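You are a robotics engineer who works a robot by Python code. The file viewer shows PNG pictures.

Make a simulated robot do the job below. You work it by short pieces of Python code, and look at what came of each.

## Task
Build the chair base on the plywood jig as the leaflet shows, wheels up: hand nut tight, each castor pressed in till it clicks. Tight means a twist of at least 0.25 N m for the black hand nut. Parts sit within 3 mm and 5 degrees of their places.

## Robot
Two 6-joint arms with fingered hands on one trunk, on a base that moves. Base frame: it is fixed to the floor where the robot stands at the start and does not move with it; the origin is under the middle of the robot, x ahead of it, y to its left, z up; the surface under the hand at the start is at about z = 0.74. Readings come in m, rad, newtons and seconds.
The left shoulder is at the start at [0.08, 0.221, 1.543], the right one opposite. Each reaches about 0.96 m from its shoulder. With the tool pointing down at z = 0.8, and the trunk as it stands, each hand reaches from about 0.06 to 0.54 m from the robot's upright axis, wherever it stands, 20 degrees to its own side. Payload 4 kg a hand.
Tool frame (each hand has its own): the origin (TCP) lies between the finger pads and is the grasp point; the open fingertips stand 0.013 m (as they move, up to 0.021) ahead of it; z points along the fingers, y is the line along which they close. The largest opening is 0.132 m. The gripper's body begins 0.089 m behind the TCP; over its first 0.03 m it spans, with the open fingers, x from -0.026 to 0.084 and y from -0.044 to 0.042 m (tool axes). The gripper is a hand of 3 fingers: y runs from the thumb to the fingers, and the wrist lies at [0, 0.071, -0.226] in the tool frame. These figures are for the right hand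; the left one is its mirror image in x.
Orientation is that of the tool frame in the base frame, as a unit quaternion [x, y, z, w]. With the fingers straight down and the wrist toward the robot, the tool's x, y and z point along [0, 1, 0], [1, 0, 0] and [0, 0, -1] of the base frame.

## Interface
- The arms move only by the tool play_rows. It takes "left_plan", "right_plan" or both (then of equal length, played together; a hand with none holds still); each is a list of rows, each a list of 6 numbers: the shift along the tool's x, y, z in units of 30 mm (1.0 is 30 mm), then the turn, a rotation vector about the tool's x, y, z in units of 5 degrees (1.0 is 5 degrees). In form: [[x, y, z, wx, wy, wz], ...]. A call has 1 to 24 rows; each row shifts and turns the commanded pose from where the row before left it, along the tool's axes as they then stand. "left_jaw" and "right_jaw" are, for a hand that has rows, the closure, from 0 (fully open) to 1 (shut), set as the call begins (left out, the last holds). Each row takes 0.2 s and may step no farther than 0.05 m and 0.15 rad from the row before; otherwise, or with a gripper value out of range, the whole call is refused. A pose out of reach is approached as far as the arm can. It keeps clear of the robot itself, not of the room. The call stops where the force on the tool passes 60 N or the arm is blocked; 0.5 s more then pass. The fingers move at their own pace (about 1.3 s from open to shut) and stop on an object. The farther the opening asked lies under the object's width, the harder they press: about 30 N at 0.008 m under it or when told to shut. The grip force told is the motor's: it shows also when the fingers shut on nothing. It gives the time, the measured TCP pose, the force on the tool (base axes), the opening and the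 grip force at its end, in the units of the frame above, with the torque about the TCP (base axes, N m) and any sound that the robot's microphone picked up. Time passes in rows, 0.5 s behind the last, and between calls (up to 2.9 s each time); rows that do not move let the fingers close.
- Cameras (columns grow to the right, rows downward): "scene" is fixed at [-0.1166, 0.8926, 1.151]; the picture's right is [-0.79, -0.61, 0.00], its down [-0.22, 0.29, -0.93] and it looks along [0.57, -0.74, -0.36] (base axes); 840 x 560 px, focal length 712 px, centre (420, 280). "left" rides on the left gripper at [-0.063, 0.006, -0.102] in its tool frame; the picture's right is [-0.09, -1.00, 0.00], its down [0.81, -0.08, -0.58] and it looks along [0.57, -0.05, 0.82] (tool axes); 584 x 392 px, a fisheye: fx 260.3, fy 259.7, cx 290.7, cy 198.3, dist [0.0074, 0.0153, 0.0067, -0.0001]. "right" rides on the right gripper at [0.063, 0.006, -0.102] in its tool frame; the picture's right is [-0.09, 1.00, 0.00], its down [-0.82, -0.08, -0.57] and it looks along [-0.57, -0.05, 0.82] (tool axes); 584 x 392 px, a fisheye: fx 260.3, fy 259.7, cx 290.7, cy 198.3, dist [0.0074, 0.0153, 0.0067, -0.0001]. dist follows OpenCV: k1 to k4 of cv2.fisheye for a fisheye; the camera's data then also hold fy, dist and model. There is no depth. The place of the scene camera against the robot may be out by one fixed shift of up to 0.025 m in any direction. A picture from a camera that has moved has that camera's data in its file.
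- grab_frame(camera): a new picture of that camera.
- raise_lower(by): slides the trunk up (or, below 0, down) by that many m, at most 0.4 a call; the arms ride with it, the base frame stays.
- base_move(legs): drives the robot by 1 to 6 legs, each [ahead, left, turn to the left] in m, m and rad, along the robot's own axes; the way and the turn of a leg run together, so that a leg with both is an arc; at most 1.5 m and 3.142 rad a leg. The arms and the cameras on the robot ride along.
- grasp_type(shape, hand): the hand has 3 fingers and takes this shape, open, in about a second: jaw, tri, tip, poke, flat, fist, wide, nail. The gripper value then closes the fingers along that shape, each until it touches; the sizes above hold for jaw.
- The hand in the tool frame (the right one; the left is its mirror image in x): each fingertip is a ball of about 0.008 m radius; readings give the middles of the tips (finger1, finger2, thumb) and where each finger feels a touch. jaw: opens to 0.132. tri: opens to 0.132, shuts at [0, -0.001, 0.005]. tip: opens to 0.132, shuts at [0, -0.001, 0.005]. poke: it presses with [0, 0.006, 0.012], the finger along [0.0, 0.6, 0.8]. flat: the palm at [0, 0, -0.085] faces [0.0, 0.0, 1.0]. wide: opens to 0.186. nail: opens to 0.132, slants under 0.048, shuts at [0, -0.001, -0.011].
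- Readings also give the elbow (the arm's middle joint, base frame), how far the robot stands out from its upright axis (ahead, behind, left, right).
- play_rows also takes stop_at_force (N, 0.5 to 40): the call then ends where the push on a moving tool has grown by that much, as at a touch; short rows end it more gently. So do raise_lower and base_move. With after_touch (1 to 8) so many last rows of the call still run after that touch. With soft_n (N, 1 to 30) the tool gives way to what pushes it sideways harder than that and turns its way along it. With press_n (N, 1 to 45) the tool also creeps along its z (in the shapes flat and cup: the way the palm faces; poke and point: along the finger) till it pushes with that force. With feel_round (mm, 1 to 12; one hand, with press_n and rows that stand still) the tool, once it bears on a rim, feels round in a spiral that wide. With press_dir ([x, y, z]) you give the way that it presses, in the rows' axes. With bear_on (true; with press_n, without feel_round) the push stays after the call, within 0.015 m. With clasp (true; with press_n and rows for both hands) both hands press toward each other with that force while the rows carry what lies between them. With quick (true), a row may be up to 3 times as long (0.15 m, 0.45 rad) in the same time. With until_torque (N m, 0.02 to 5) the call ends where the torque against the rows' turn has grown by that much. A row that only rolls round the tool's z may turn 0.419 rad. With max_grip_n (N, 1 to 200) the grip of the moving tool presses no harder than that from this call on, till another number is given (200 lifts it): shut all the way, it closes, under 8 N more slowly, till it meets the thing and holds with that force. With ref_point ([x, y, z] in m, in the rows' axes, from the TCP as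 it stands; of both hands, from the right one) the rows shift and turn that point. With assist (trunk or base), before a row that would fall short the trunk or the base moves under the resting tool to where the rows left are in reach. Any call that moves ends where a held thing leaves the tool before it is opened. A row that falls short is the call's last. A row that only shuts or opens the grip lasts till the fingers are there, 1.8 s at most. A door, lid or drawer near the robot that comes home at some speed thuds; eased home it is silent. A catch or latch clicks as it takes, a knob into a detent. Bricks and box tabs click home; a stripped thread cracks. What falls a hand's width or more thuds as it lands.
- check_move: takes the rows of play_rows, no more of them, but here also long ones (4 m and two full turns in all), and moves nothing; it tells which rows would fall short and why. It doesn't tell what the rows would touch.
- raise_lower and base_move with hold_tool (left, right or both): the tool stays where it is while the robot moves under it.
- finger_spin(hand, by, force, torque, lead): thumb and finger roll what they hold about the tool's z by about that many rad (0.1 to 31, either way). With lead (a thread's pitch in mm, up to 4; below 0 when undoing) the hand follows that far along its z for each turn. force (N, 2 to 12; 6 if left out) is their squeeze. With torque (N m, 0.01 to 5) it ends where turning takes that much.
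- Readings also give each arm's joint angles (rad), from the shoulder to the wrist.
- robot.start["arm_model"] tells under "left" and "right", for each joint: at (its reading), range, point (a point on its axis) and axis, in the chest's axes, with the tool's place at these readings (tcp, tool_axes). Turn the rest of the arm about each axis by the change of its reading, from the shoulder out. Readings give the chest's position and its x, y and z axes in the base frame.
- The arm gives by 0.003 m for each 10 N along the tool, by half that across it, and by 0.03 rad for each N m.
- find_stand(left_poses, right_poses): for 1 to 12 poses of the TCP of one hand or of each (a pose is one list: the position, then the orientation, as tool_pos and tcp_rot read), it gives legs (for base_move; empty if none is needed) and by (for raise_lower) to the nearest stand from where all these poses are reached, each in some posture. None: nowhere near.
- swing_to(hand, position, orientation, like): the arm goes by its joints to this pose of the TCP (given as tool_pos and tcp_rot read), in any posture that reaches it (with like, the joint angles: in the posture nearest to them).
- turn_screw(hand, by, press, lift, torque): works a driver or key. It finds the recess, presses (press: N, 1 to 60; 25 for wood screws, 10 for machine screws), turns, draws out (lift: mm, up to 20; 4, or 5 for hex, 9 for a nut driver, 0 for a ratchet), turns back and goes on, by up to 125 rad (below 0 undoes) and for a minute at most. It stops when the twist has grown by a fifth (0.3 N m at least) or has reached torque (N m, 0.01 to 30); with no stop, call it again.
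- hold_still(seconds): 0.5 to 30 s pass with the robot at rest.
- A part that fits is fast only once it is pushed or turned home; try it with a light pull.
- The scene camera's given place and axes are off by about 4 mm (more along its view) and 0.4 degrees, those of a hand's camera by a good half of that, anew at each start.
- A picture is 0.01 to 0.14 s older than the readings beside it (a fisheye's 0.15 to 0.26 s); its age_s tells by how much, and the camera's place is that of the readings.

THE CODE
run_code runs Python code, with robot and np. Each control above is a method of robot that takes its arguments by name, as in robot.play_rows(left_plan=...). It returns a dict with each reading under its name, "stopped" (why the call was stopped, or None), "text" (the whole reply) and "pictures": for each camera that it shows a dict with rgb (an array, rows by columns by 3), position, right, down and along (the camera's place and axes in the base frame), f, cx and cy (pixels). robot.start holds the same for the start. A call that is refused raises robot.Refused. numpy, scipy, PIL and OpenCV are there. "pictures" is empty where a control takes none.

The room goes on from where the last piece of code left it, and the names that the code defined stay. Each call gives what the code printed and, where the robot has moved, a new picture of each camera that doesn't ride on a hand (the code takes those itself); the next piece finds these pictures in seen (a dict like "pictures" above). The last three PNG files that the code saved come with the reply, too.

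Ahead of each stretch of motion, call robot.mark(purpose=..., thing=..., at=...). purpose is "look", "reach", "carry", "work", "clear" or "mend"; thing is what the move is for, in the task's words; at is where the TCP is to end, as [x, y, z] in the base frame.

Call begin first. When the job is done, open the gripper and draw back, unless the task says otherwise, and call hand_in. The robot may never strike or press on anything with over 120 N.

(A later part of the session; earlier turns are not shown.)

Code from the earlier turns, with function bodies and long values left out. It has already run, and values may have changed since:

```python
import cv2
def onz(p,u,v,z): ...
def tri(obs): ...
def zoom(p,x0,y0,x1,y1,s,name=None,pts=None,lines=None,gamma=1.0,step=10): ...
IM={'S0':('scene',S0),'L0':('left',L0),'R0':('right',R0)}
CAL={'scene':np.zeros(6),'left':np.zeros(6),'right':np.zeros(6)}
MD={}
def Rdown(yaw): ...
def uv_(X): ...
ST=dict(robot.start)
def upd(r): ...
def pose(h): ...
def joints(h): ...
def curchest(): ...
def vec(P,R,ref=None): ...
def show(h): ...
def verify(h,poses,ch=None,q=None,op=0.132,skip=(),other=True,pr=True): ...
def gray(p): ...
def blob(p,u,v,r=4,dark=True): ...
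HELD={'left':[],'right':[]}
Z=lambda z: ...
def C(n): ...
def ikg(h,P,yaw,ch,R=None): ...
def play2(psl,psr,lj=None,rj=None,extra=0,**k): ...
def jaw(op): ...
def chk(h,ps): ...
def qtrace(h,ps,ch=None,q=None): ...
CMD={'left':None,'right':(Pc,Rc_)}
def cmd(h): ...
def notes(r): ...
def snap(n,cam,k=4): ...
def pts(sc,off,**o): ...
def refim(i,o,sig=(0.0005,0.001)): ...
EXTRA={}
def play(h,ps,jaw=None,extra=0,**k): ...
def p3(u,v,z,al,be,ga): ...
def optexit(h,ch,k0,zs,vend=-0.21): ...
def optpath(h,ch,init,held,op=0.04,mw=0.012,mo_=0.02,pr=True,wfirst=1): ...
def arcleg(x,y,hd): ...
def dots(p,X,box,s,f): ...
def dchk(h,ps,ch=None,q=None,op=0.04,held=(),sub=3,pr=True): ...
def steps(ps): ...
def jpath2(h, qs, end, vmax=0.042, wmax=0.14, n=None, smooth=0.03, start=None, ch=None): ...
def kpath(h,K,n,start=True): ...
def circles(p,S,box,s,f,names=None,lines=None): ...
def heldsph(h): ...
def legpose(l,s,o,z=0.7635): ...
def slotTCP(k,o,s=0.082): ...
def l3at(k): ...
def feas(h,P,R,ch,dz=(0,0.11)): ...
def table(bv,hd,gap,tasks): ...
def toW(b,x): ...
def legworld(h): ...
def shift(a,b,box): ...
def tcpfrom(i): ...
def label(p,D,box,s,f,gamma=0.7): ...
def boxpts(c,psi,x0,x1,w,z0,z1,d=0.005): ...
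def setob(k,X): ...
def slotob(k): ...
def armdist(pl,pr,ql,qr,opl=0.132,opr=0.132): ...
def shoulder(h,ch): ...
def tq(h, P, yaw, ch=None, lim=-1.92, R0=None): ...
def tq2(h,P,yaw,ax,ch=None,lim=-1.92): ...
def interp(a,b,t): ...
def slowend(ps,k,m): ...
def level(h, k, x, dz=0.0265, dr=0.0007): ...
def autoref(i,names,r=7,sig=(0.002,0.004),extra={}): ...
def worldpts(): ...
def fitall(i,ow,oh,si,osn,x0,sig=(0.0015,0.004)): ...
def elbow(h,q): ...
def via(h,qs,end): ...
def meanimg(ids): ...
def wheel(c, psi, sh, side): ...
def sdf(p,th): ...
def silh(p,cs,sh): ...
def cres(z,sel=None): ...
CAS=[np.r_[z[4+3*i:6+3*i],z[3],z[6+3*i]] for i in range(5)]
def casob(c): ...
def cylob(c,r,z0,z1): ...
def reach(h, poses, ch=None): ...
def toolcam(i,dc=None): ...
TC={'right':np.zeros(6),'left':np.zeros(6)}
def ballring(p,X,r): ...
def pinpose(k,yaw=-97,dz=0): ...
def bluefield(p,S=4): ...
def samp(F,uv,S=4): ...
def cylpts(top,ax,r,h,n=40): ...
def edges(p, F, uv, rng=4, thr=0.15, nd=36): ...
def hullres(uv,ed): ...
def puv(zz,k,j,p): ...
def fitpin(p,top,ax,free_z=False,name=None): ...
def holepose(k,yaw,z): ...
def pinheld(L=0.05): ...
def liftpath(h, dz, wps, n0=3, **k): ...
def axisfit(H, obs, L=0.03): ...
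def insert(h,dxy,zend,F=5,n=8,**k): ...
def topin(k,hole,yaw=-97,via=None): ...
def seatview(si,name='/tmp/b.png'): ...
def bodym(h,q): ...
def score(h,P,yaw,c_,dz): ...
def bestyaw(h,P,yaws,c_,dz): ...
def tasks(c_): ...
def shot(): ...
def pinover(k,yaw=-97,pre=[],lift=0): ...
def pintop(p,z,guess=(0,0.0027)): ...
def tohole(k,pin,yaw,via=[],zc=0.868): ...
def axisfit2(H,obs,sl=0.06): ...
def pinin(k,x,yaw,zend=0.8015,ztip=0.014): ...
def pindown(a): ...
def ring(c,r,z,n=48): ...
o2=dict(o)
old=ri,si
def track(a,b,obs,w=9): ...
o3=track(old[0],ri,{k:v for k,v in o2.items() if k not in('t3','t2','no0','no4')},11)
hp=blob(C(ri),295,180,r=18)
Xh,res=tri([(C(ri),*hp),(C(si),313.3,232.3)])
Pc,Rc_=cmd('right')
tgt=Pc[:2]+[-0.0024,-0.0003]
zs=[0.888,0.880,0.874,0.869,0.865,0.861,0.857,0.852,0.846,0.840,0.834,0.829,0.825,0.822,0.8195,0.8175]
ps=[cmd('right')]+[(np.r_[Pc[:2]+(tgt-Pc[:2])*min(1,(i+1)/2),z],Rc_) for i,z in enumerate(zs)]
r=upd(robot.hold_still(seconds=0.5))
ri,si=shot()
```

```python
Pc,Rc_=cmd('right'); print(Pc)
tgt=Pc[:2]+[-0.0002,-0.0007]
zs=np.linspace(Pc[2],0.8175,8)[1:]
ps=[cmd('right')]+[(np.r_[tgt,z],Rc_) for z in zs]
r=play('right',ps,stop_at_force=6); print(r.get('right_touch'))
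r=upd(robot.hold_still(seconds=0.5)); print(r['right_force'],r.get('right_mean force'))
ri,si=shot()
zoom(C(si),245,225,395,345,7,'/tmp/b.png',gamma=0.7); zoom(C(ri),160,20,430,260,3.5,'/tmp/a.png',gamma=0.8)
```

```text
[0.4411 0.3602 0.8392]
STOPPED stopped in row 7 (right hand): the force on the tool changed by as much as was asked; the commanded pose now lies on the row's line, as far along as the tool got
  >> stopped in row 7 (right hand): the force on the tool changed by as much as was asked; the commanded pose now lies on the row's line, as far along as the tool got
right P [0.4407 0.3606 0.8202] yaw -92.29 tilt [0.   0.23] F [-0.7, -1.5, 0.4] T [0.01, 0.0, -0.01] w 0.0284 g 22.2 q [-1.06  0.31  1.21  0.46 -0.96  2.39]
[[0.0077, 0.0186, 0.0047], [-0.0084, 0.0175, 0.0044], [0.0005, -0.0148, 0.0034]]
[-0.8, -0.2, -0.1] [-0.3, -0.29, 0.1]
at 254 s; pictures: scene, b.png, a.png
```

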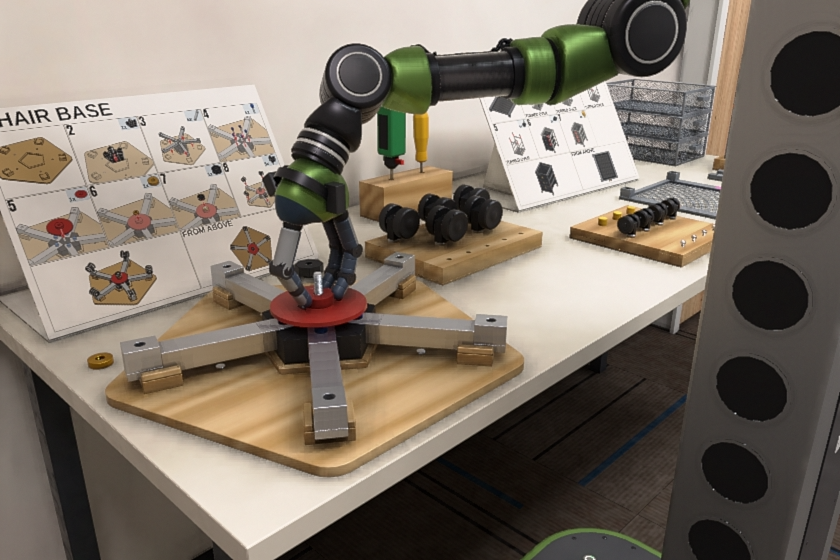

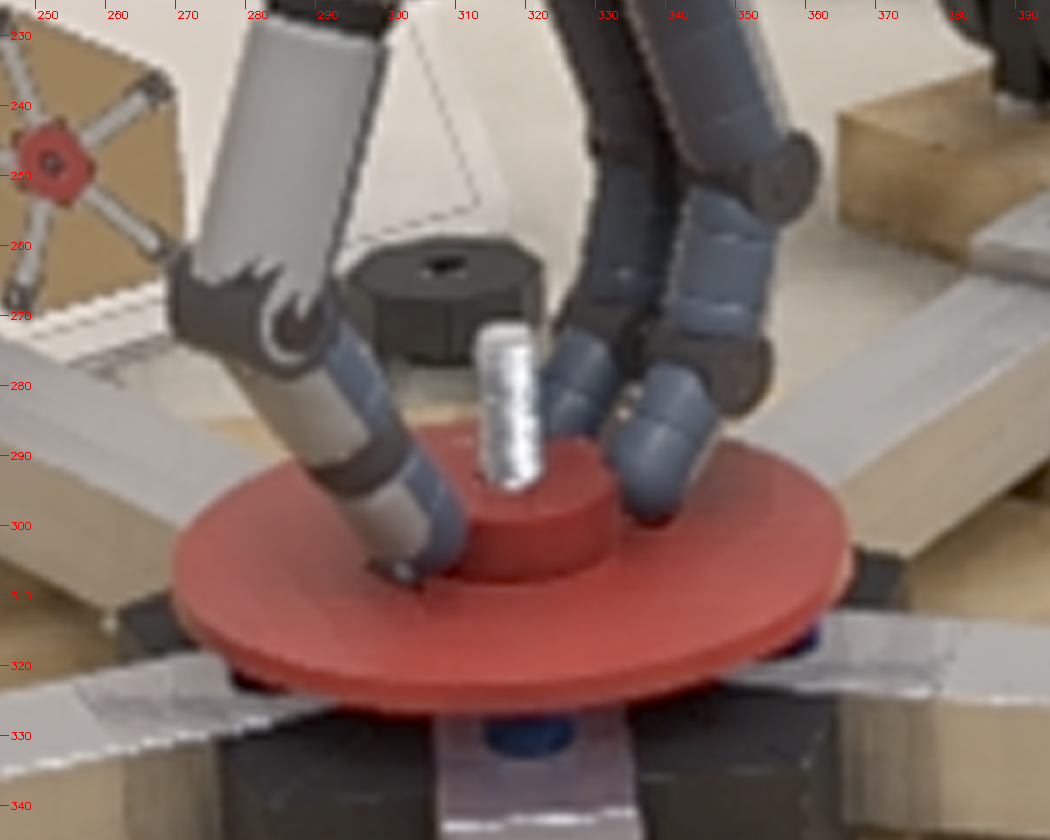

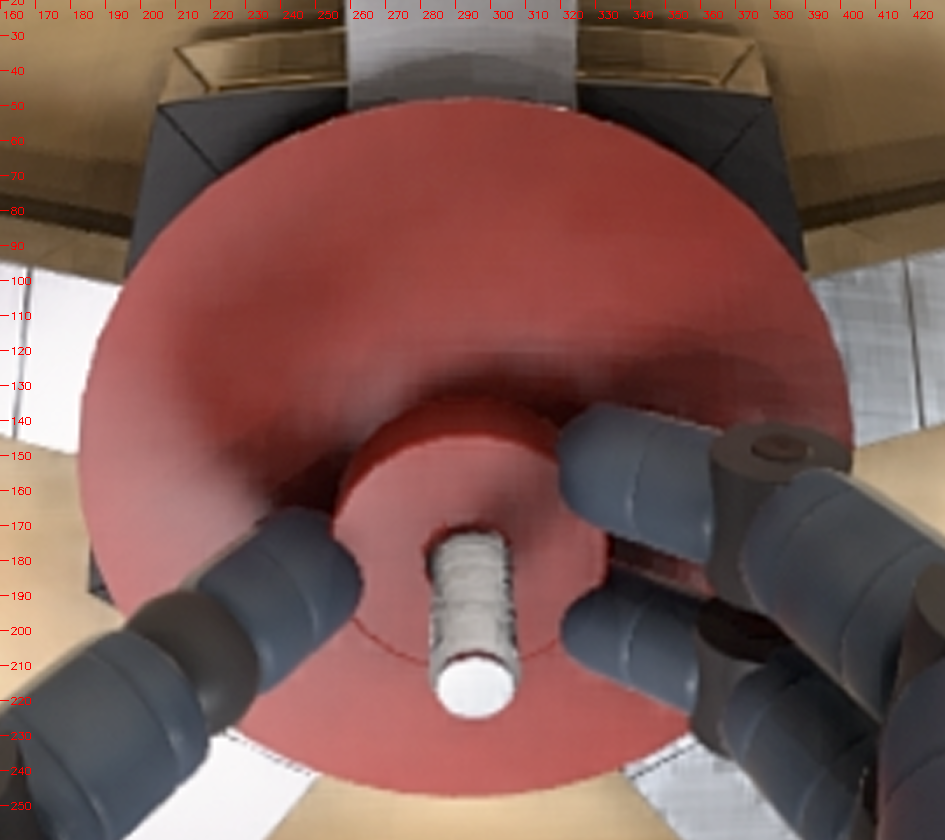

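```python
ch=curchest()
WS=np.array([0.626,0.5313,0.756]); STUD=np.array([0.4400,0.3586,0.8455]); NUT=np.array([0.6377,0.1832,0.756])
print('washer uv',uv_(WS).round(3))
for h in('left','right'):
    for nm,P in(('washer',WS),('stud',STUD+Z(-0.01)),('nut',NUT))+tuple(('S%d'%k,EXTRA['S%d'%k]+Z(0.035)) for k in range(5))+tuple(('C%d'%k,np.r_[CAS[k][:2],0.80]) for k in range(5)):
        sc=[(y,score(h,P,y,ch,(0,0.06))) for y in range(-180,180,15)]
        print(h,nm,' '.join('%d:%.2f'%s for s in sc if s[1]>0.05))
print(MD['left']['rng'],MD['right']['rng'])
```

```text
washer uv [0.56  0.601 0.756]
left washer -180:0.49 -165:0.12 -135:0.37 -120:0.70 -105:0.79 -90:0.64 -75:0.48 -60:0.33 -45:0.20 -30:0.09 75:0.06 90:0.16 105:0.29 120:0.43 135:0.58 150:0.74 165:0.80
left stud -150:0.14 -135:0.24 -120:0.29 -105:0.32 -90:0.15
left nut -180:0.34 -165:0.37 -150:0.35 -135:0.64 -120:0.49 -105:0.34 -90:0.20 -75:0.09 45:0.14 60:0.26 75:0.41 90:0.56 105:0.72 120:0.50 135:0.48 150:0.16
left S0 -165:0.19 -150:0.49 -135:0.55 -120:0.48 -105:0.32 -90:0.17 90:0.16 105:0.32 120:0.48 135:0.62 150:0.49 165:0.19
left S1 -180:0.48 -165:0.24 -135:0.15 -120:0.46 -105:0.54 -90:0.47 -75:0.31 -60:0.15 120:0.10 135:0.26 150:0.43 165:0.56
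left S2 
left S3 -180:0.16 -165:0.18 -150:0.13 60:0.15 75:0.05 105:0.08 120:0.14 150:0.15 165:0.15
left S4 -180:0.46 -165:0.49 -150:0.42 -135:0.25 -120:0.08 60:0.11 75:0.28 90:0.45 105:0.49 120:0.46 135:0.18 165:0.24
left C0 -180:0.07 -165:0.67 -150:0.52 -135:0.37 -120:0.22 -105:0.09 30:0.10 45:0.23 60:0.38 75:0.53 90:0.69 105:0.67 120:0.22 150:0.05 165:0.14
left C1 -180:0.07 -135:0.25 -120:0.11 30:0.15 45:0.29 60:0.44 75:0.15 90:0.21 105:0.25 120:0.17 150:0.23 165:0.16
left C2 -180:0.79 -165:0.65 -150:0.50 -135:0.37 -120:0.24 15:0.05 30:0.26 45:0.39 60:0.53 75:0.67 90:0.80 105:0.52 120:0.19 150:0.25 165:0.57
left C3 -180:0.70 -165:0.55 -150:0.40 -135:0.27 -120:0.15 -105:0.05 0:0.07 15:0.17 30:0.30 45:0.44 60:0.59 75:0.73 90:0.66 105:0.34
left C4 -180:0.32 60:0.07 75:0.33 90:0.46 105:0.41 135:0.06 150:0.43 165:0.46
right washer 
right stud -75:0.70 -60:0.57 -45:0.42 -30:0.28 -15:0.15
right nut -180:0.47 -165:0.28 -135:0.26 -120:0.48 -105:0.38 -90:0.20 150:0.19 165:0.37
right S0 -165:0.23 -150:0.16 -120:0.29 -105:0.15
right S1 
right S2 
right S3 -180:0.31 -165:0.33 -150:0.35 -135:0.40 -120:0.13 -90:0.26 -75:0.56 -60:0.55 -45:0.42 -30:0.25 -15:0.09 165:0.16
right S4 -180:0.36 -165:0.37 -150:0.05 -120:0.32 -105:0.41 -90:0.35 -75:0.28 -60:0.19 -45:0.09 150:0.14 165:0.26
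right C0 -180:0.25 -150:0.17 -135:0.42 -120:0.41 -105:0.39 -90:0.44 -75:0.29 -60:0.14 90:0.11 105:0.25 120:0.40 135:0.18 150:0.26 165:0.33
right C1 -180:0.21 -150:0.23 -135:0.56 -120:0.58 -105:0.53 -90:0.37 -75:0.20 -60:0.05 90:0.06 105:0.21 120:0.37 135:0.52 150:0.59 165:0.54
right C2 -165:0.08 -150:0.41 -135:0.54 -120:0.54 -105:0.46 -90:0.30 -75:0.15 90:0.18 105:0.31 120:0.37 135:0.43 150:0.48 165:0.35
right C3 -165:0.20 -150:0.53 -135:0.57 -120:0.54 -105:0.37 -90:0.21 -75:0.06 90:0.18 105:0.34 120:0.51 135:0.64 150:0.59 165:0.26
right C4 -165:0.35 -150:0.60 -135:0.62 -120:0.49 -105:0.33 -90:0.17 75:0.14 90:0.29 105:0.46 120:0.52 135:0.55 150:0.42 165:0.08
[[-1.8675  1.8675]
 [-1.1519  2.1642]
 [ 0.0349  2.5656]
 [-2.8623  2.8623]
 [-2.0071  2.0071]
 [-3.002   3.002 ]] [[-1.8675  1.8675]
 [-1.1519  2.1642]
 [ 0.0349  2.5656]
 [-2.8623  2.8623]
 [-2.0071  2.0071]
 [-3.002   3.002 ]]
at 254 s; pictures: none, as the robot has not moved
```

```python
zoom(C(si),60,320,200,410,8,'/tmp/a.png',gamma=0.8)
p=meanimg([k for k in IM if k.startswith('S')][:6])
zoom(p,60,150,330,330,4.5,'/tmp/b.png',gamma=0.9)
zoom(C(si),360,170,550,290,6,'/tmp/c.png',gamma=0.6)
print([ (k,np.round(IM[k][1]['position'],2).tolist()) for k in IM if k.startswith('L')])
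print(CAL['left']*1000,TC['left'])
```

```text
[('L0', [0.45, 0.53, 1.05]), ('L1', [0.28, 0.68, 1.44])]
[ 0.4246  0.315  -0.0614 -1.3269  3.3783  1.222 ] [0. 0. 0. 0. 0. 0.]
at 254 s; pictures: a.png, b.png, c.png
```

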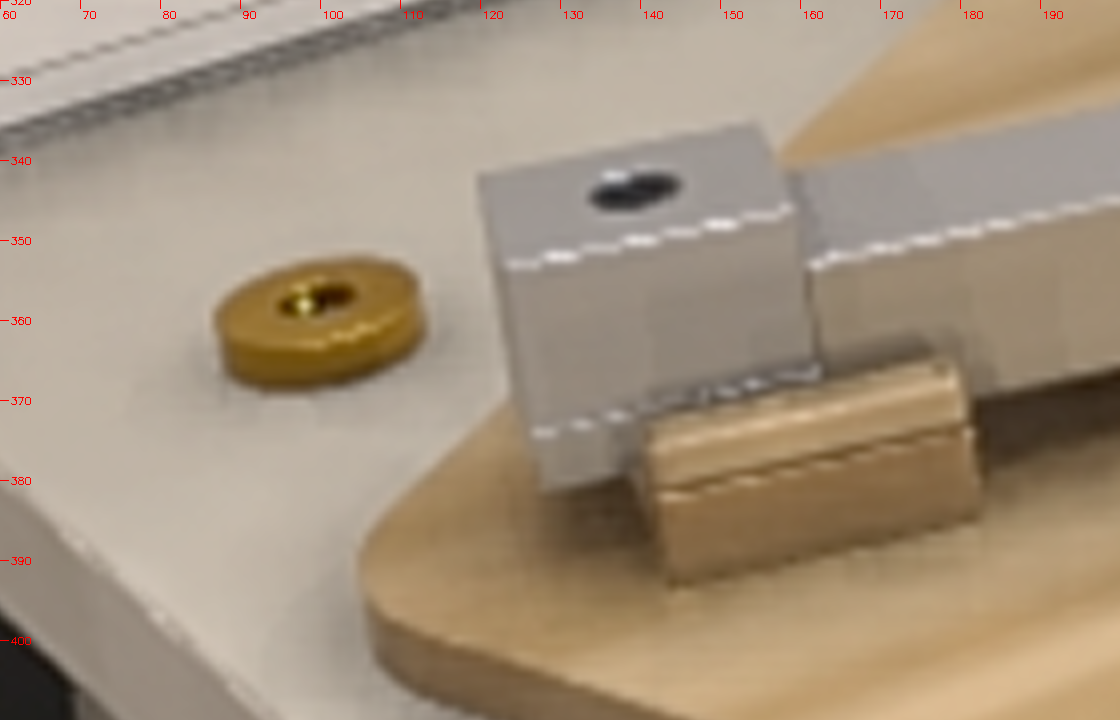

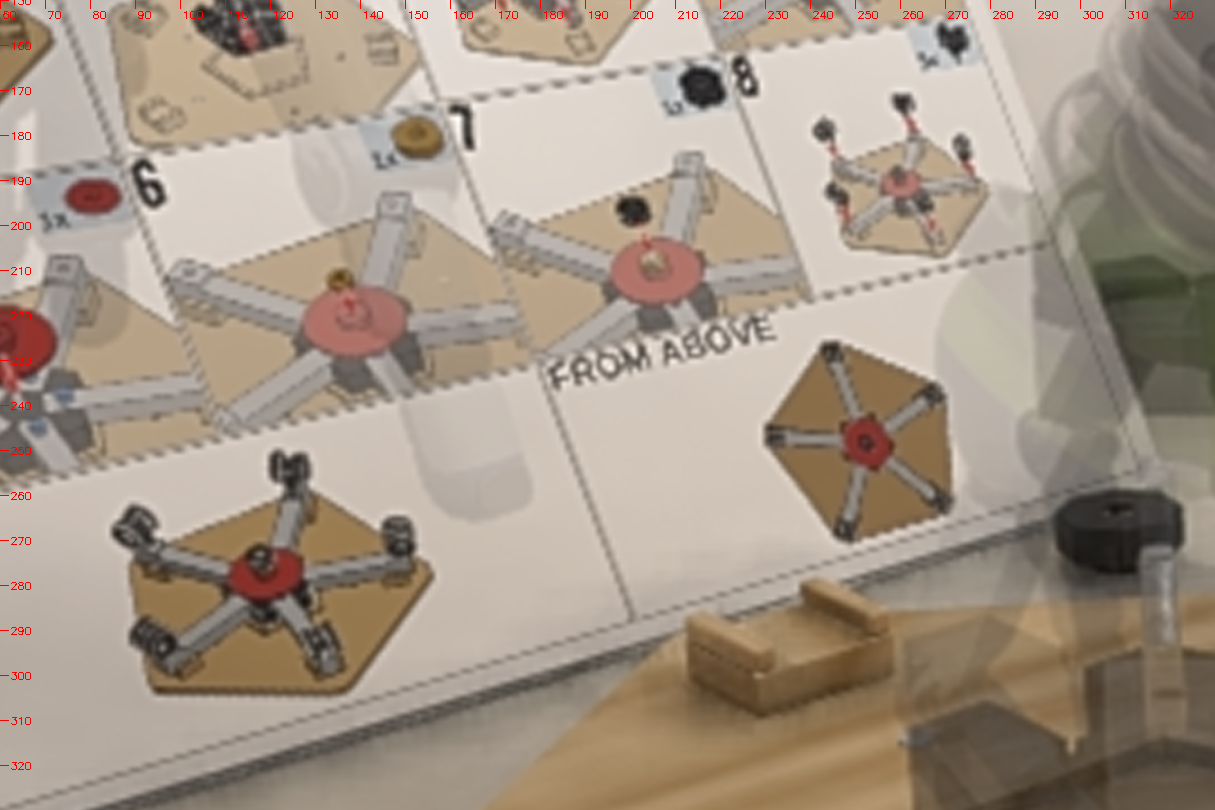

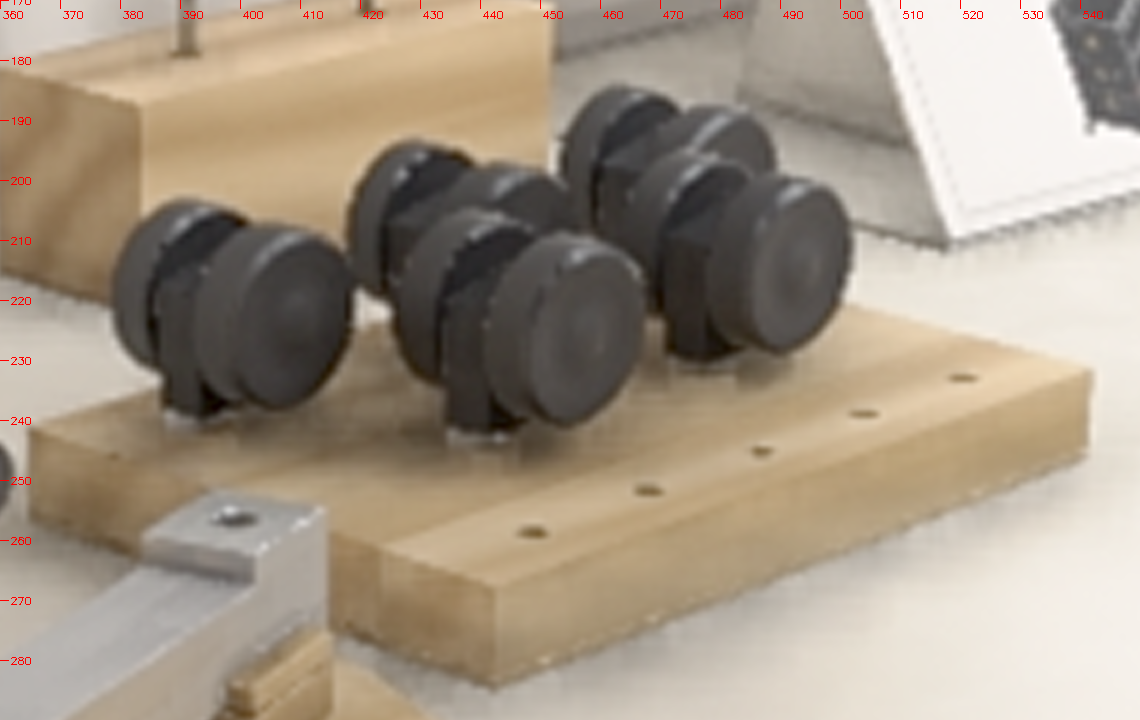

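```python
ch=curchest()
for y in(-130,-120,-110,-100,-90):
    for nm,P in(('washer',WS),('stud',STUD+Z(-0.01)),('studhi',STUD+Z(0.04))):
        q,e,rel=ikg('left',P,y,ch); print(y,nm,q.round(2),'%.4f'%e,'body %.3f'%bodym('left',q))
for y in(-130,-120,-110,-100,-90,-80,-70):
    for nm,P in(('nut',NUT),('stud',STUD+Z(0.0)),('studhi',STUD+Z(0.04))):
        q,e,rel=ikg('right',P,y,ch); print(y,nm,q.round(2),'%.4f'%e,'body %.3f'%bodym('right',q))
```

```text
-130 washer [ 0.48  0.11  1.28 -0.45 -0.81 -2.42] 0.0000 body 0.107
-130 stud [-0.01 -0.49  2.06 -0.62 -1.22 -2.02] 0.0000 body 0.032
-130 studhi [-0.01 -0.49  2.21 -0.59 -1.34 -2.11] 0.0000 body 0.032
-120 washer [ 0.46  0.13  1.26 -0.56 -0.9  -2.19] 0.0000 body 0.108
-120 stud [-0.04 -0.46  2.04 -0.66 -1.35 -1.86] 0.0000 body 0.036
-120 studhi [-0.04 -0.46  2.19 -0.65 -1.47 -1.95] 0.0000 body 0.036
-110 washer [ 0.44  0.16  1.22 -0.64 -1.01 -1.99] 0.0000 body 0.196
-110 stud [-0.06 -0.43  2.02 -0.69 -1.48 -1.72] 0.0000 body 0.038
-110 studhi [-0.06 -0.43  2.17 -0.69 -1.59 -1.81] 0.0000 body 0.038
-100 washer [ 0.42  0.19  1.18 -0.69 -1.11 -1.82] 0.0000 body 0.207
-100 stud [-0.06 -0.39  2.   -0.7  -1.6  -1.59] 0.0000 body 0.041
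-100 studhi [-0.06 -0.39  2.15 -0.71 -1.72 -1.69] 0.0000 body 0.041
-90 washer [ 0.41  0.23  1.13 -0.72 -1.22 -1.66] 0.0000 body 0.220
-90 stud [-0.06 -0.36  1.98 -0.7  -1.72 -1.47] 0.0000 body 0.043
-90 studhi [-0.06 -0.36  2.12 -0.72 -1.83 -1.56] 0.0000 body 0.044
-130 nut [-0.61  0.44  0.82  0.42 -0.64  2.49] 0.0000 body 0.226
-130 stud [-1.14  0.28  1.33 -0.12 -0.92 -2.95] 0.0000 body -0.026
-130 studhi [-1.14  0.27  1.45 -0.11 -1.03 -2.97] 0.0000 body -0.027
-120 nut [-0.58  0.46  0.78  0.57 -0.71  2.22] 0.0000 body 0.235
-120 stud [-1.12  0.27  1.33  0.04 -0.91  3.08] 0.0000 body -0.023
-120 studhi [-1.12  0.27  1.45  0.04 -1.03  3.09] 0.0000 body -0.024
-110 nut [-0.57  0.5   0.72  0.68 -0.8   1.98] 0.0000 body 0.247
-110 stud [-1.09  0.28  1.33  0.2  -0.93  2.83] 0.0000 body -0.019
-110 studhi [-1.09  0.28  1.44  0.18 -1.05  2.86] 0.0000 body -0.020
-100 nut [-0.55  0.55  0.63  0.75 -0.89  1.77] 0.0000 body 0.261
-100 stud [-1.07  0.29  1.31  0.34 -0.98  2.6 ] 0.0000 body -0.014
-100 studhi [-1.07  0.29  1.43  0.32 -1.09  2.64] 0.0000 body -0.015
-90 nut [-0.54  0.62  0.5   0.8  -0.97  1.57] 0.0000 body 0.280
-90 stud [-1.05  0.31  1.28  0.46 -1.05  2.38] 0.0000 body -0.008
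-90 studhi [-1.05  0.31  1.4   0.44 -1.16  2.44] 0.0000 body -0.009
-80 nut [-0.53  0.77  0.21  0.85 -0.98  1.32] 0.0011 body 0.315
-80 stud [-1.03  0.34  1.24  0.56 -1.13  2.18] 0.0000 body -0.002
-80 studhi [-1.03  0.33  1.37  0.53 -1.23  2.25] 0.0000 body -0.002
-70 nut [-0.53  0.64  0.51  0.74 -1.2   1.33] 0.0113 body 0.286
-70 stud [-1.02  0.37  1.2   0.62 -1.23  2.  ] 0.0000 body 0.157
-70 studhi [-1.02  0.36  1.33  0.6  -1.32  2.08] 0.0000 body 0.156
at 254 s; pictures: none, as the robot has not moved
```

```python
ch=curchest()
setob('plate',cylob(np.array([0.4408,0.3565,0]),0.056,0.805,0.811)); setob('boss',cylob(np.array([0.4408,0.3565,0]),0.0165,0.811,0.822))
HELD['right']=[]
YW=-110
PW=np.array([0.6255,0.5325,0.80]); qW=ikg('left',PW,YW,ch)[0]; qW2=ikg('left',PW+[-0.01,0.03,0.13],YW+5,ch)[0]
psl=jpath2('left',[qW2,qW],(PW,Rdown(YW)),vmax=0.046); steps(psl); verify('left',psl,op=0.06); chk('left',psl)
PN=np.array([0.6375,0.1850,0.835]); YN=-115
psr=liftpath('right',0.055,[np.r_[0.55,0.27,0.89,-103,0,0],np.r_[PN,YN,0,0]]); steps(psr); verify('right',psr,op=0.045,skip=('plate','boss','stud')); chk('right',psr)
print(len(psl),len(psr)); print(np.array([vec(*p) for p in psl]).round(3))
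print(bodym('right',qtrace('right',psr)[3]))
```

```text
max step 0.045 m 0.137 rad
left 19 rows; ikerr 0.0000 margin (0.24, 4, 1) dq 0.13 clear (0.06, 'leg1', 'ftip', 18) other arm 0.006 qend [ 0.44  0.13  1.39 -0.6  -1.12 -2.09]
every row is in reach
max step 0.041 m 0.064 rad
right 11 rows; ikerr 0.0000 margin (0.54, 5, 3) dq 0.08 clear (0.003, 'set4', 'ftip', 0) other arm 0.240 qend [-0.58  0.39  1.14  0.5  -1.    2.31]
every row is in reach
20 12
[[   0.733    0.941    1.343   -2.635   37.022  -39.109]
 [   0.737    0.93     1.331   -6.291   34.602  -39.547]
 [   0.741    0.908    1.308  -13.09    30.074  -39.901]
 [   0.744    0.881    1.28   -20.894   24.881  -39.529]
 [   0.744    0.854    1.252  -28.48    19.92   -38.345]
 [   0.741    0.826    1.223  -35.85    15.276  -36.421]
 [   0.735    0.798    1.193  -43.016   11.016  -33.835]
 [   0.727    0.77     1.163  -49.992    7.197  -30.669]
 [   0.716    0.743    1.133  -56.8      3.862  -27.01 ]
 [   0.702    0.715    1.103  -63.467    1.05   -22.945]
 [   0.687    0.688    1.073  -70.026   -1.203  -18.566]
 [   0.67     0.662    1.043  -76.524   -2.851  -13.979]
 [   0.651    0.636    1.014  -83.025   -3.83    -9.318]
 [   0.633    0.611    0.984  -89.635   -4.014   -4.808]
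 [   0.617    0.588    0.956  -96.536   -3.134   -0.977]
 [   0.614    0.566    0.932 -103.778   -0.609    0.307]
 [   0.625    0.554    0.892 -107.483    0.903   -0.153]
 [   0.627    0.545    0.848 -108.829    0.747    0.057]
 [   0.626    0.537    0.815 -109.635    0.295    0.051]
 [   0.626    0.532    0.8   -110.       0.       0.   ]]
-0.009742558126868861
at 254 s; pictures: scene
```

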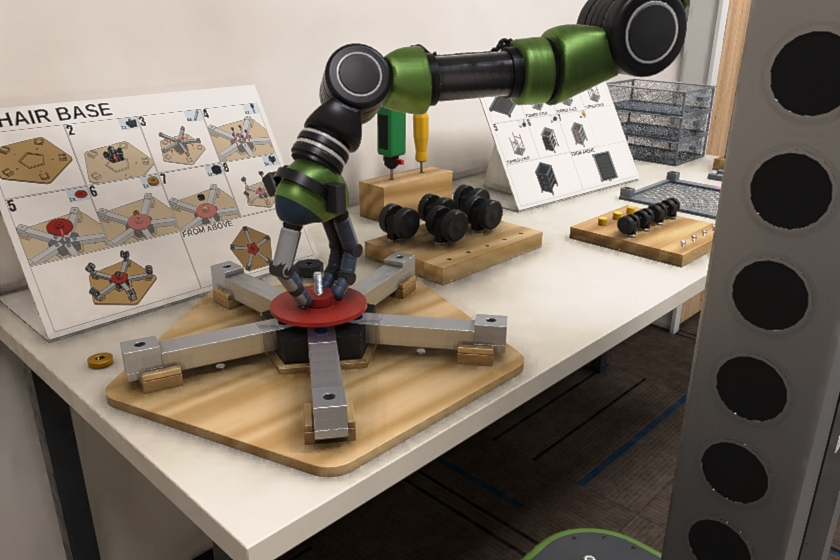

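```python
def both(psl,psr,lj=None,rj=None,extra=0,**k):
    r=play2(psl,psr,lj,rj,extra,**k)
    ok=not r['stopped']; CMD['left']=psl[-1] if ok else None; CMD['right']=psr[-1] if ok else None; notes(r); return r
def pad(ps,n,front=0): 
    ps=[ps[0]]*front+list(ps); return ps+[ps[-1]]*(n+1-len(ps))
psr=liftpath('right',0.055,[np.r_[0.55,0.27,0.89,-103,0,0],np.r_[PN,YN,0,0]],v=0.03); psr=pad(psr,19,2); print(len(psr))
d=armdist(psl,psr,joints('left'),joints('right'),0.06,0.045)
assert d>0.06 and len(psr)==len(psl)
robot.mark(purpose='reach',thing='washer',at=PW.tolist())
r=upd(robot.grasp_type(shape='nail',hand='left')); print(r['left_fingertips'],r['left_gripper_width'])
r=both(psl,psr,lj=jaw(0.040),rj=jaw(0.043),extra=2)
print(r['left_fingertips'])
NL=[2]
def shot3():
    a,b=shot(); l='L%d'%NL[0]; NL[0]+=1; snap(l,'left'); return l,a,b
li,ri,si=shot3()
Dw={k:v for k,v in worldpts().items() if k[0] in 'SEw' or k in('nut','stud')}
label(C(li),Dw,(0,0,584,392),2,'/tmp/a.png',gamma=0.9); label(C(ri),Dw,(0,0,584,392),2,'/tmp/b.png',gamma=0.8)
```

```text
20
arms (0.158, 'upper', 'wrist', 7)
[[-0.0125, 0.0734, 0.0051], [0.0121, 0.074, 0.0049], [-0.0003, -0.0748, 0.0041]] 0.1317
left P [0.6257 0.5334 0.8   ] yaw -110.28 tilt [0.27 0.19] F [0.3, -0.2, -0.9] T [0.01, -0.04, 0.0] w 0.0401 g 0.0 q [ 0.45  0.12  1.41 -0.59 -1.12 -2.1 ]
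right P [0.6367 0.1837 0.8349] yaw -114.96 tilt [-0.47 -0.01] F [0.6, 0.0, 0.6] T [-0.04, -0.01, 0.03] w 0.0441 g 0.2 q [-0.58  0.38  1.15  0.49 -1.01  2.32]
[[-0.0122, 0.0275, -0.0119], [0.0123, 0.0275, -0.0115], [-0.0001, -0.0294, -0.0121]]
at 260 s; pictures: scene, a.png, b.png
```

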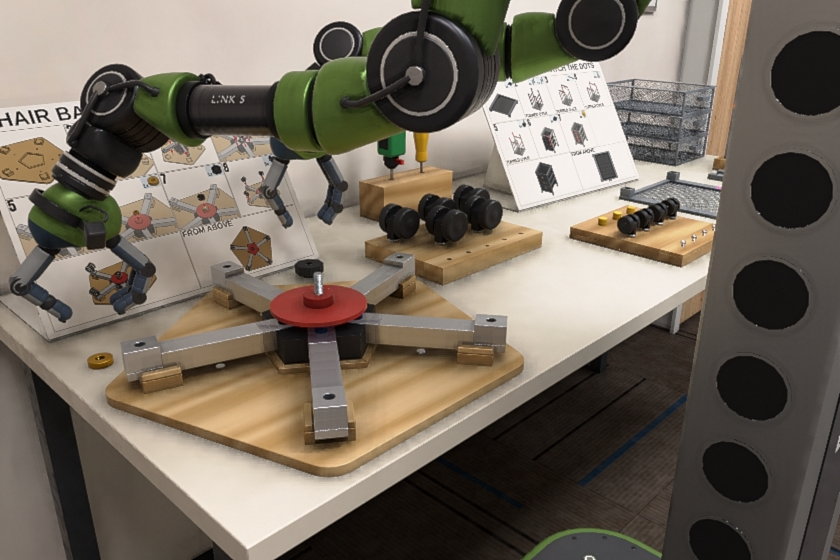

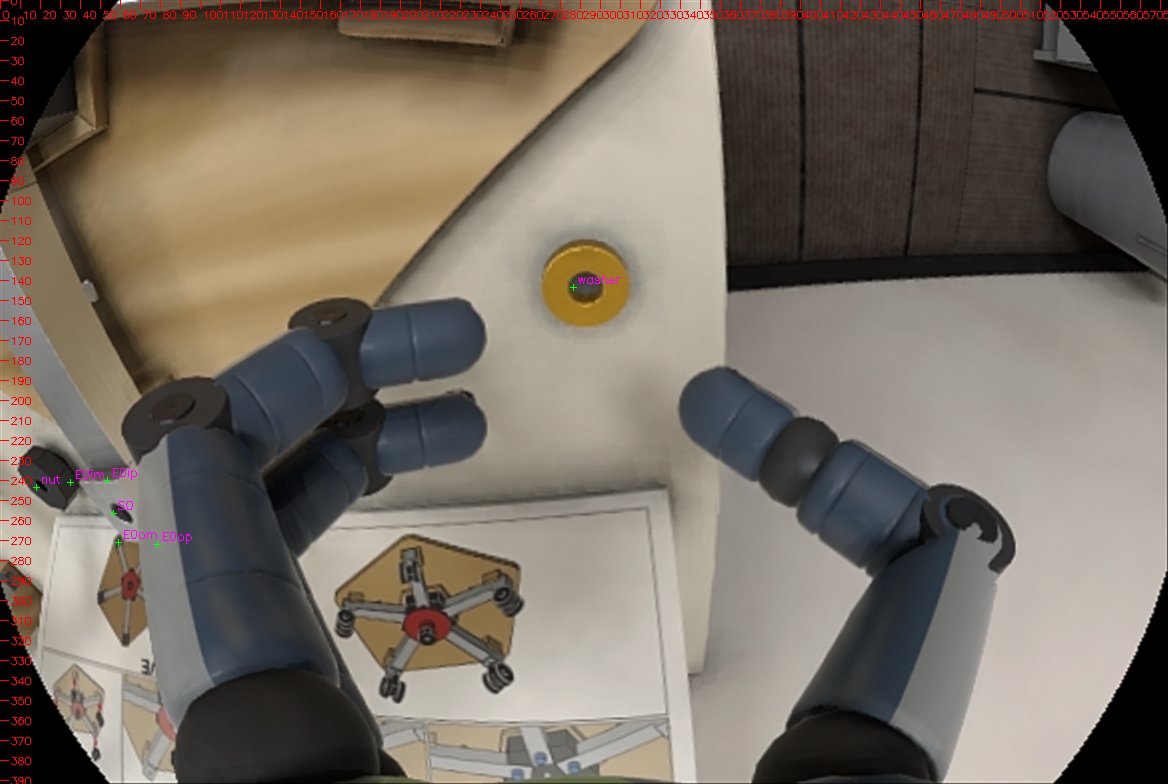

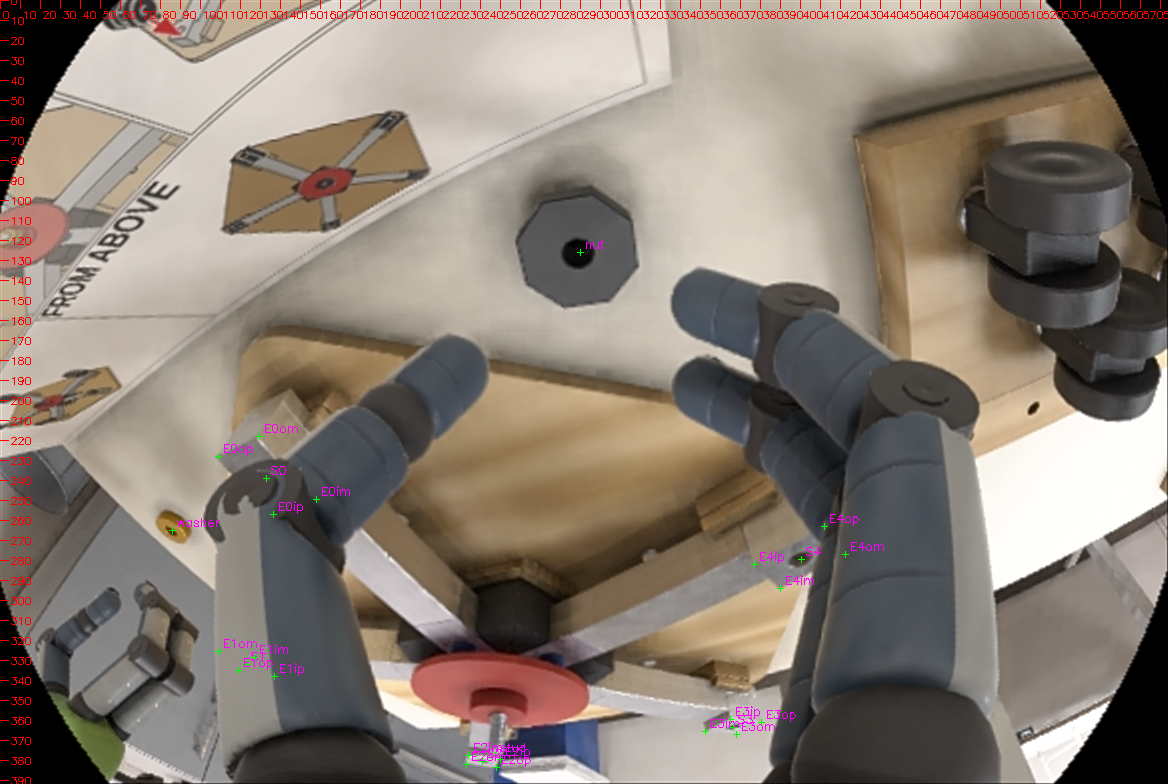

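```python
def sil(p,c,r,n=48):
    o=np.array(p['position']); d=c-o; L=np.linalg.norm(d); d/=L; a=np.cross(d,[0,1,0.1]); a/=np.linalg.norm(a); b=np.cross(d,a); t=np.linspace(0,2*np.pi,n+1)
    return c-d*r*r/L+r*np.sqrt(1-r*r/L/L)*(np.cos(t)[:,None]*a+np.sin(t)[:,None]*b)
t=toolcam(li); tips=np.array(ST['left_fingertips'])
zoom(t,190,110,400,250,6,'/tmp/a.png',lines=[sil(t,c,0.008) for c in tips],gamma=0.8)
t=toolcam(ri); tipsr=np.array(ST['right_fingertips'])
zoom(t,190,80,400,220,6,'/tmp/b.png',lines=[sil(t,c,0.008) for c in tipsr],gamma=0.8)
zoom(C(li),155,255,275,360,9,'/tmp/c.png',gamma=0.8)
```

```text
at 260 s; pictures: a.png, b.png, c.png
```

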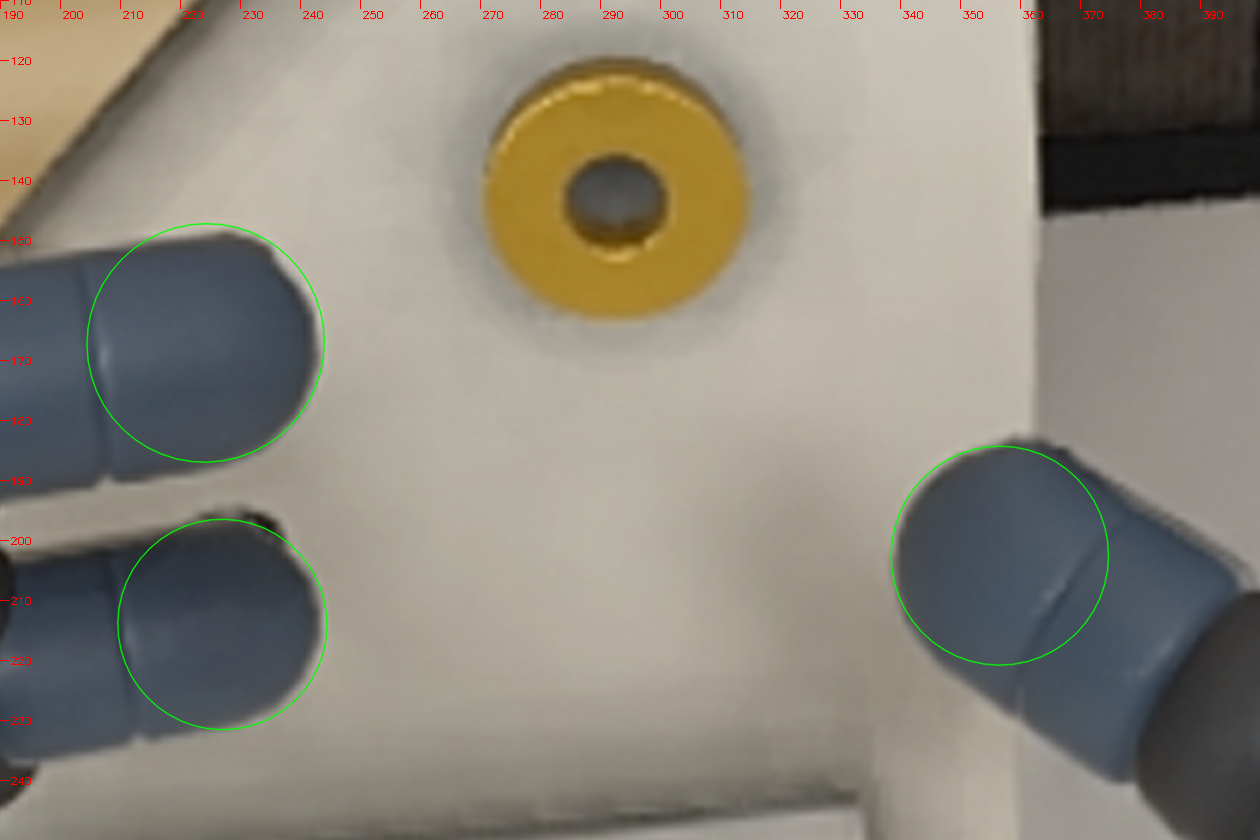

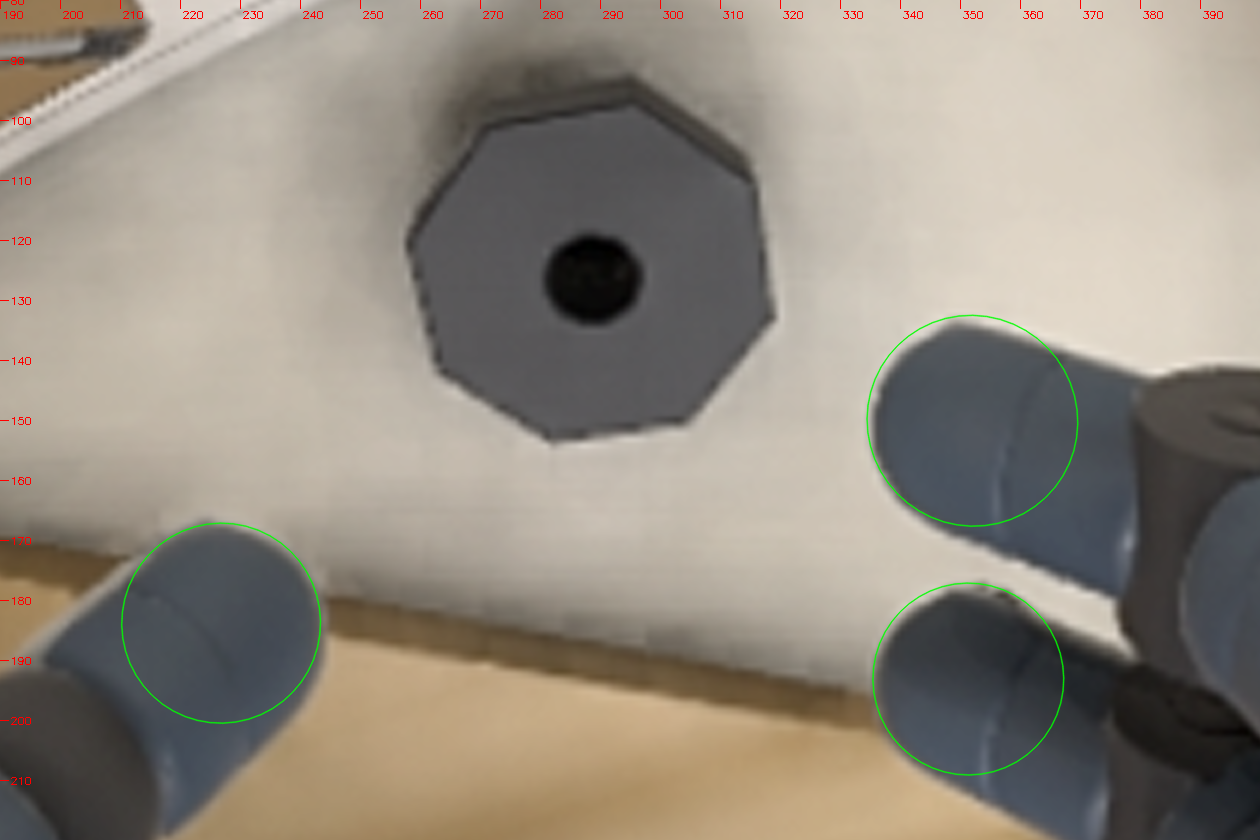

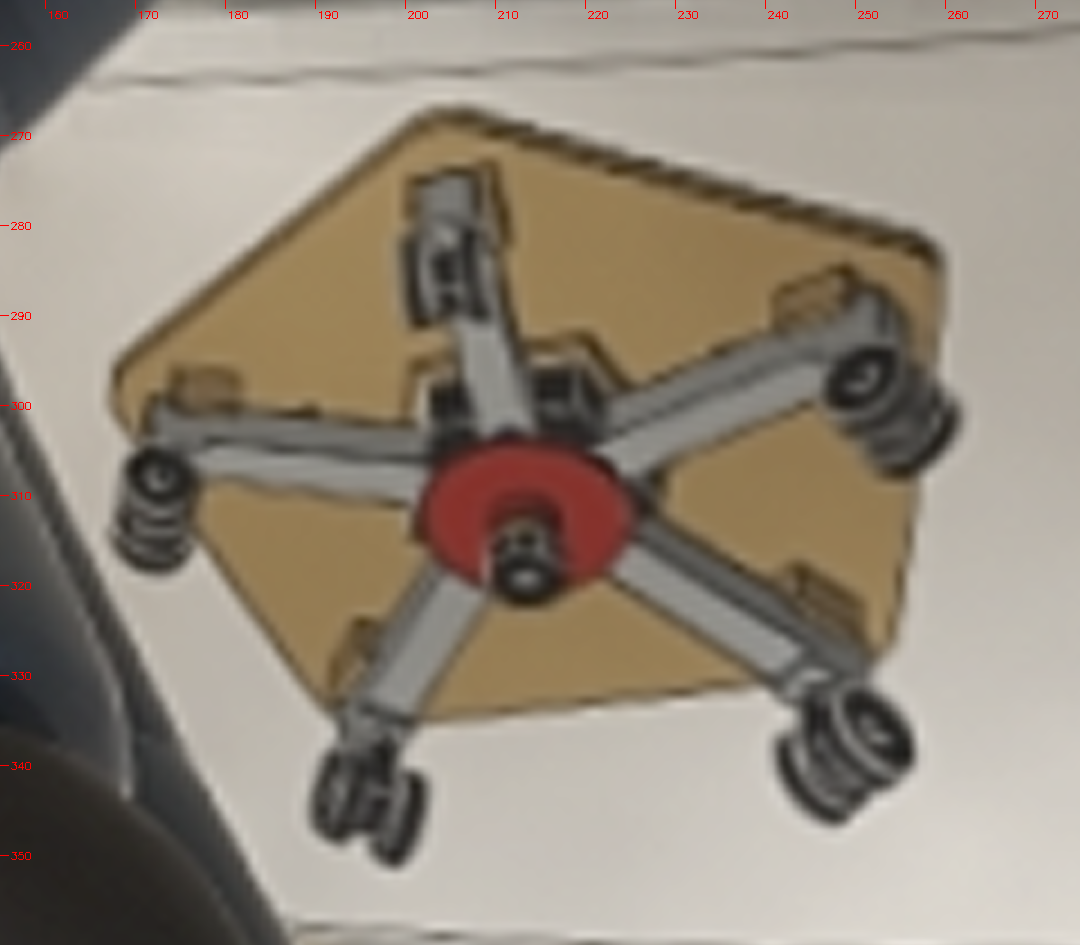

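```python
def camw(i,P,R):
    t=dict(toolcam(i)); t['position']=P+R@t['position']
    for k in('right','down','along'): t[k]=R@t[k]
    return t
cl=camw(li,*pose('left')); cr=camw(ri,*pose('right'))
for z in(0.7458,0.7478,0.7498):
    c=onz(cl,292.6,143.3,z); print('washer',c.round(4),'dia',np.linalg.norm(onz(cl,270.5,143.3,z)-onz(cl,314.8,143.3,z)).round(4),'hole',np.linalg.norm(onz(cl,284,143.3,z)-onz(cl,301.3,143.3,z)).round(4), 'rim front/back',onz(cl,292.6,122.5,z).round(4),onz(cl,292.6,163,z).round(4))
print('table under front rim',onz(cl,292.6,119.5,0.7408).round(4))
oc=pts(6,(190,80),a=(487,128),b=(634,103),c=(753,180),d=(775,319),e=(688,422),f=(552,442),g=(438,370),h=(408,248))
for z in(0.7588,0.7608,0.7628):
    X=np.array([onz(cr,*v,z) for v in oc.values()]); c=X.mean(0); an=np.degrees(np.arctan2(X[:,1]-c[1],X[:,0]-c[0])); print('nut',c.round(4),'R',np.linalg.norm(X-c,axis=1).mean().round(4),'corner angles mod 45',(an%45).round(1),'hole',onz(cr,288.8,126.4,z).round(4),np.linalg.norm(onz(cr,280.5,126.4,z)-onz(cr,297,126.4,z)).round(4), 'b',onz(cr,*oc['b'],z).round(4))
print('b foot',onz(cr,190+634/6,80+74/6,0.7408).round(4))
print(pose('left')[0],cmd('left')[0],pose('right')[0],cmd('right')[0])
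```

```text
washer [0.6293 0.5344 0.7458] dia 0.0288 hole 0.0112 rim front/back [0.6155 0.538  0.7458] [0.6433 0.5307 0.7458]
washer [0.6285 0.5346 0.7478] dia 0.0284 hole 0.0111 rim front/back [0.6148 0.5381 0.7478] [0.6423 0.531  0.7478]
washer [0.6277 0.5348 0.7498] dia 0.028 hole 0.0109 rim front/back [0.6142 0.5383 0.7498] [0.6413 0.5312 0.7498]
table under front rim [0.6151 0.5382 0.7408]
nut [0.6373 0.1841 0.7588] R 0.0223 corner angles mod 45 [1.7 1.7 3.  1.5 1.5 1.2 1.  3.2] hole [0.6373 0.184  0.7588] 0.0117 b [0.6534 0.1689 0.7588]
nut [0.6379 0.1838 0.7608] R 0.022 corner angles mod 45 [1.7 1.7 3.  1.5 1.5 1.2 1.  3.2] hole [0.6379 0.1836 0.7608] 0.0116 b [0.6539 0.1688 0.7608]
nut [0.6385 0.1834 0.7628] R 0.0218 corner angles mod 45 [1.7 1.7 3.  1.5 1.5 1.2 1.  3.2] hole [0.6385 0.1833 0.7628] 0.0115 b [0.6543 0.1686 0.7628]
b foot [0.6529 0.1687 0.7408]
[0.6257 0.5334 0.8   ] [0.6255 0.5325 0.8   ] [0.6367 0.1837 0.8349] [0.6375 0.185  0.835 ]
at 260 s; pictures: none, as the robot has not moved
```

```python
Pc,Rc_=cmd('left'); tg=Pc[:2]+[0.0030,0.0008]
robot.mark(purpose='reach',thing='washer',at=[float(tg[0]),float(tg[1]),0.739])
zs=[0.792,0.778,0.763,0.751,0.7445]
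ps=[cmd('left')]+[(np.r_[Pc[:2]+(tg-Pc[:2])*min(1,(i+1)/3),z],Rc_) for i,z in enumerate(zs)]
r=play('left',ps)
r=upd(robot.play_rows(left_plan=[[0]*6]*6,press_n=3)); CMD['left']=None; notes(r); show('left'); print(r['left_fingertips'],r.get('left_touch'))
li,ri,si=shot3()
t=toolcam(li); zoom(t,190,120,400,260,6,'/tmp/a.png',lines=[sil(t,np.array(c),0.008) for c in ST['left_fingertips']],gamma=0.8)
zoom(C(si),30,300,170,400,8,'/tmp/b.png',gamma=0.8)
```

```text
left P [0.629  0.5352 0.745 ] yaw -110.28 tilt [0.15 0.21] F [-0.9, -0.9, 0.0] T [0.0, -0.02, 0.0] w 0.0401 g 0.0 q [ 0.45  0.17  1.18 -0.65 -0.97 -1.98]
  meas-cmd mm [0.5 1.9 0.5] deg [-0.28  0.15  0.21]
  joint err mrad [ 2.4  3.8 -3.8 -0.8  1.8 -7.9] last moves [  -0.   33. -145.  -42.   90.   78.]
left P [0.6285 0.5329 0.7392] yaw -110.28 tilt [0.15 0.21] F [-0.5, 1.1, 3.2] T [-0.13, 0.11, 0.01] w 0.0401 g 0.1 q [ 0.45  0.18  1.15 -0.66 -0.96 -1.96]
[[-0.0122, 0.0275, -0.0119], [0.0123, 0.0275, -0.0115], [-0.0001, -0.0294, -0.0121]] [[-0.0142, 0.0518, -0.0116], None, None]
at 263 s; pictures: scene, a.png, b.png
```

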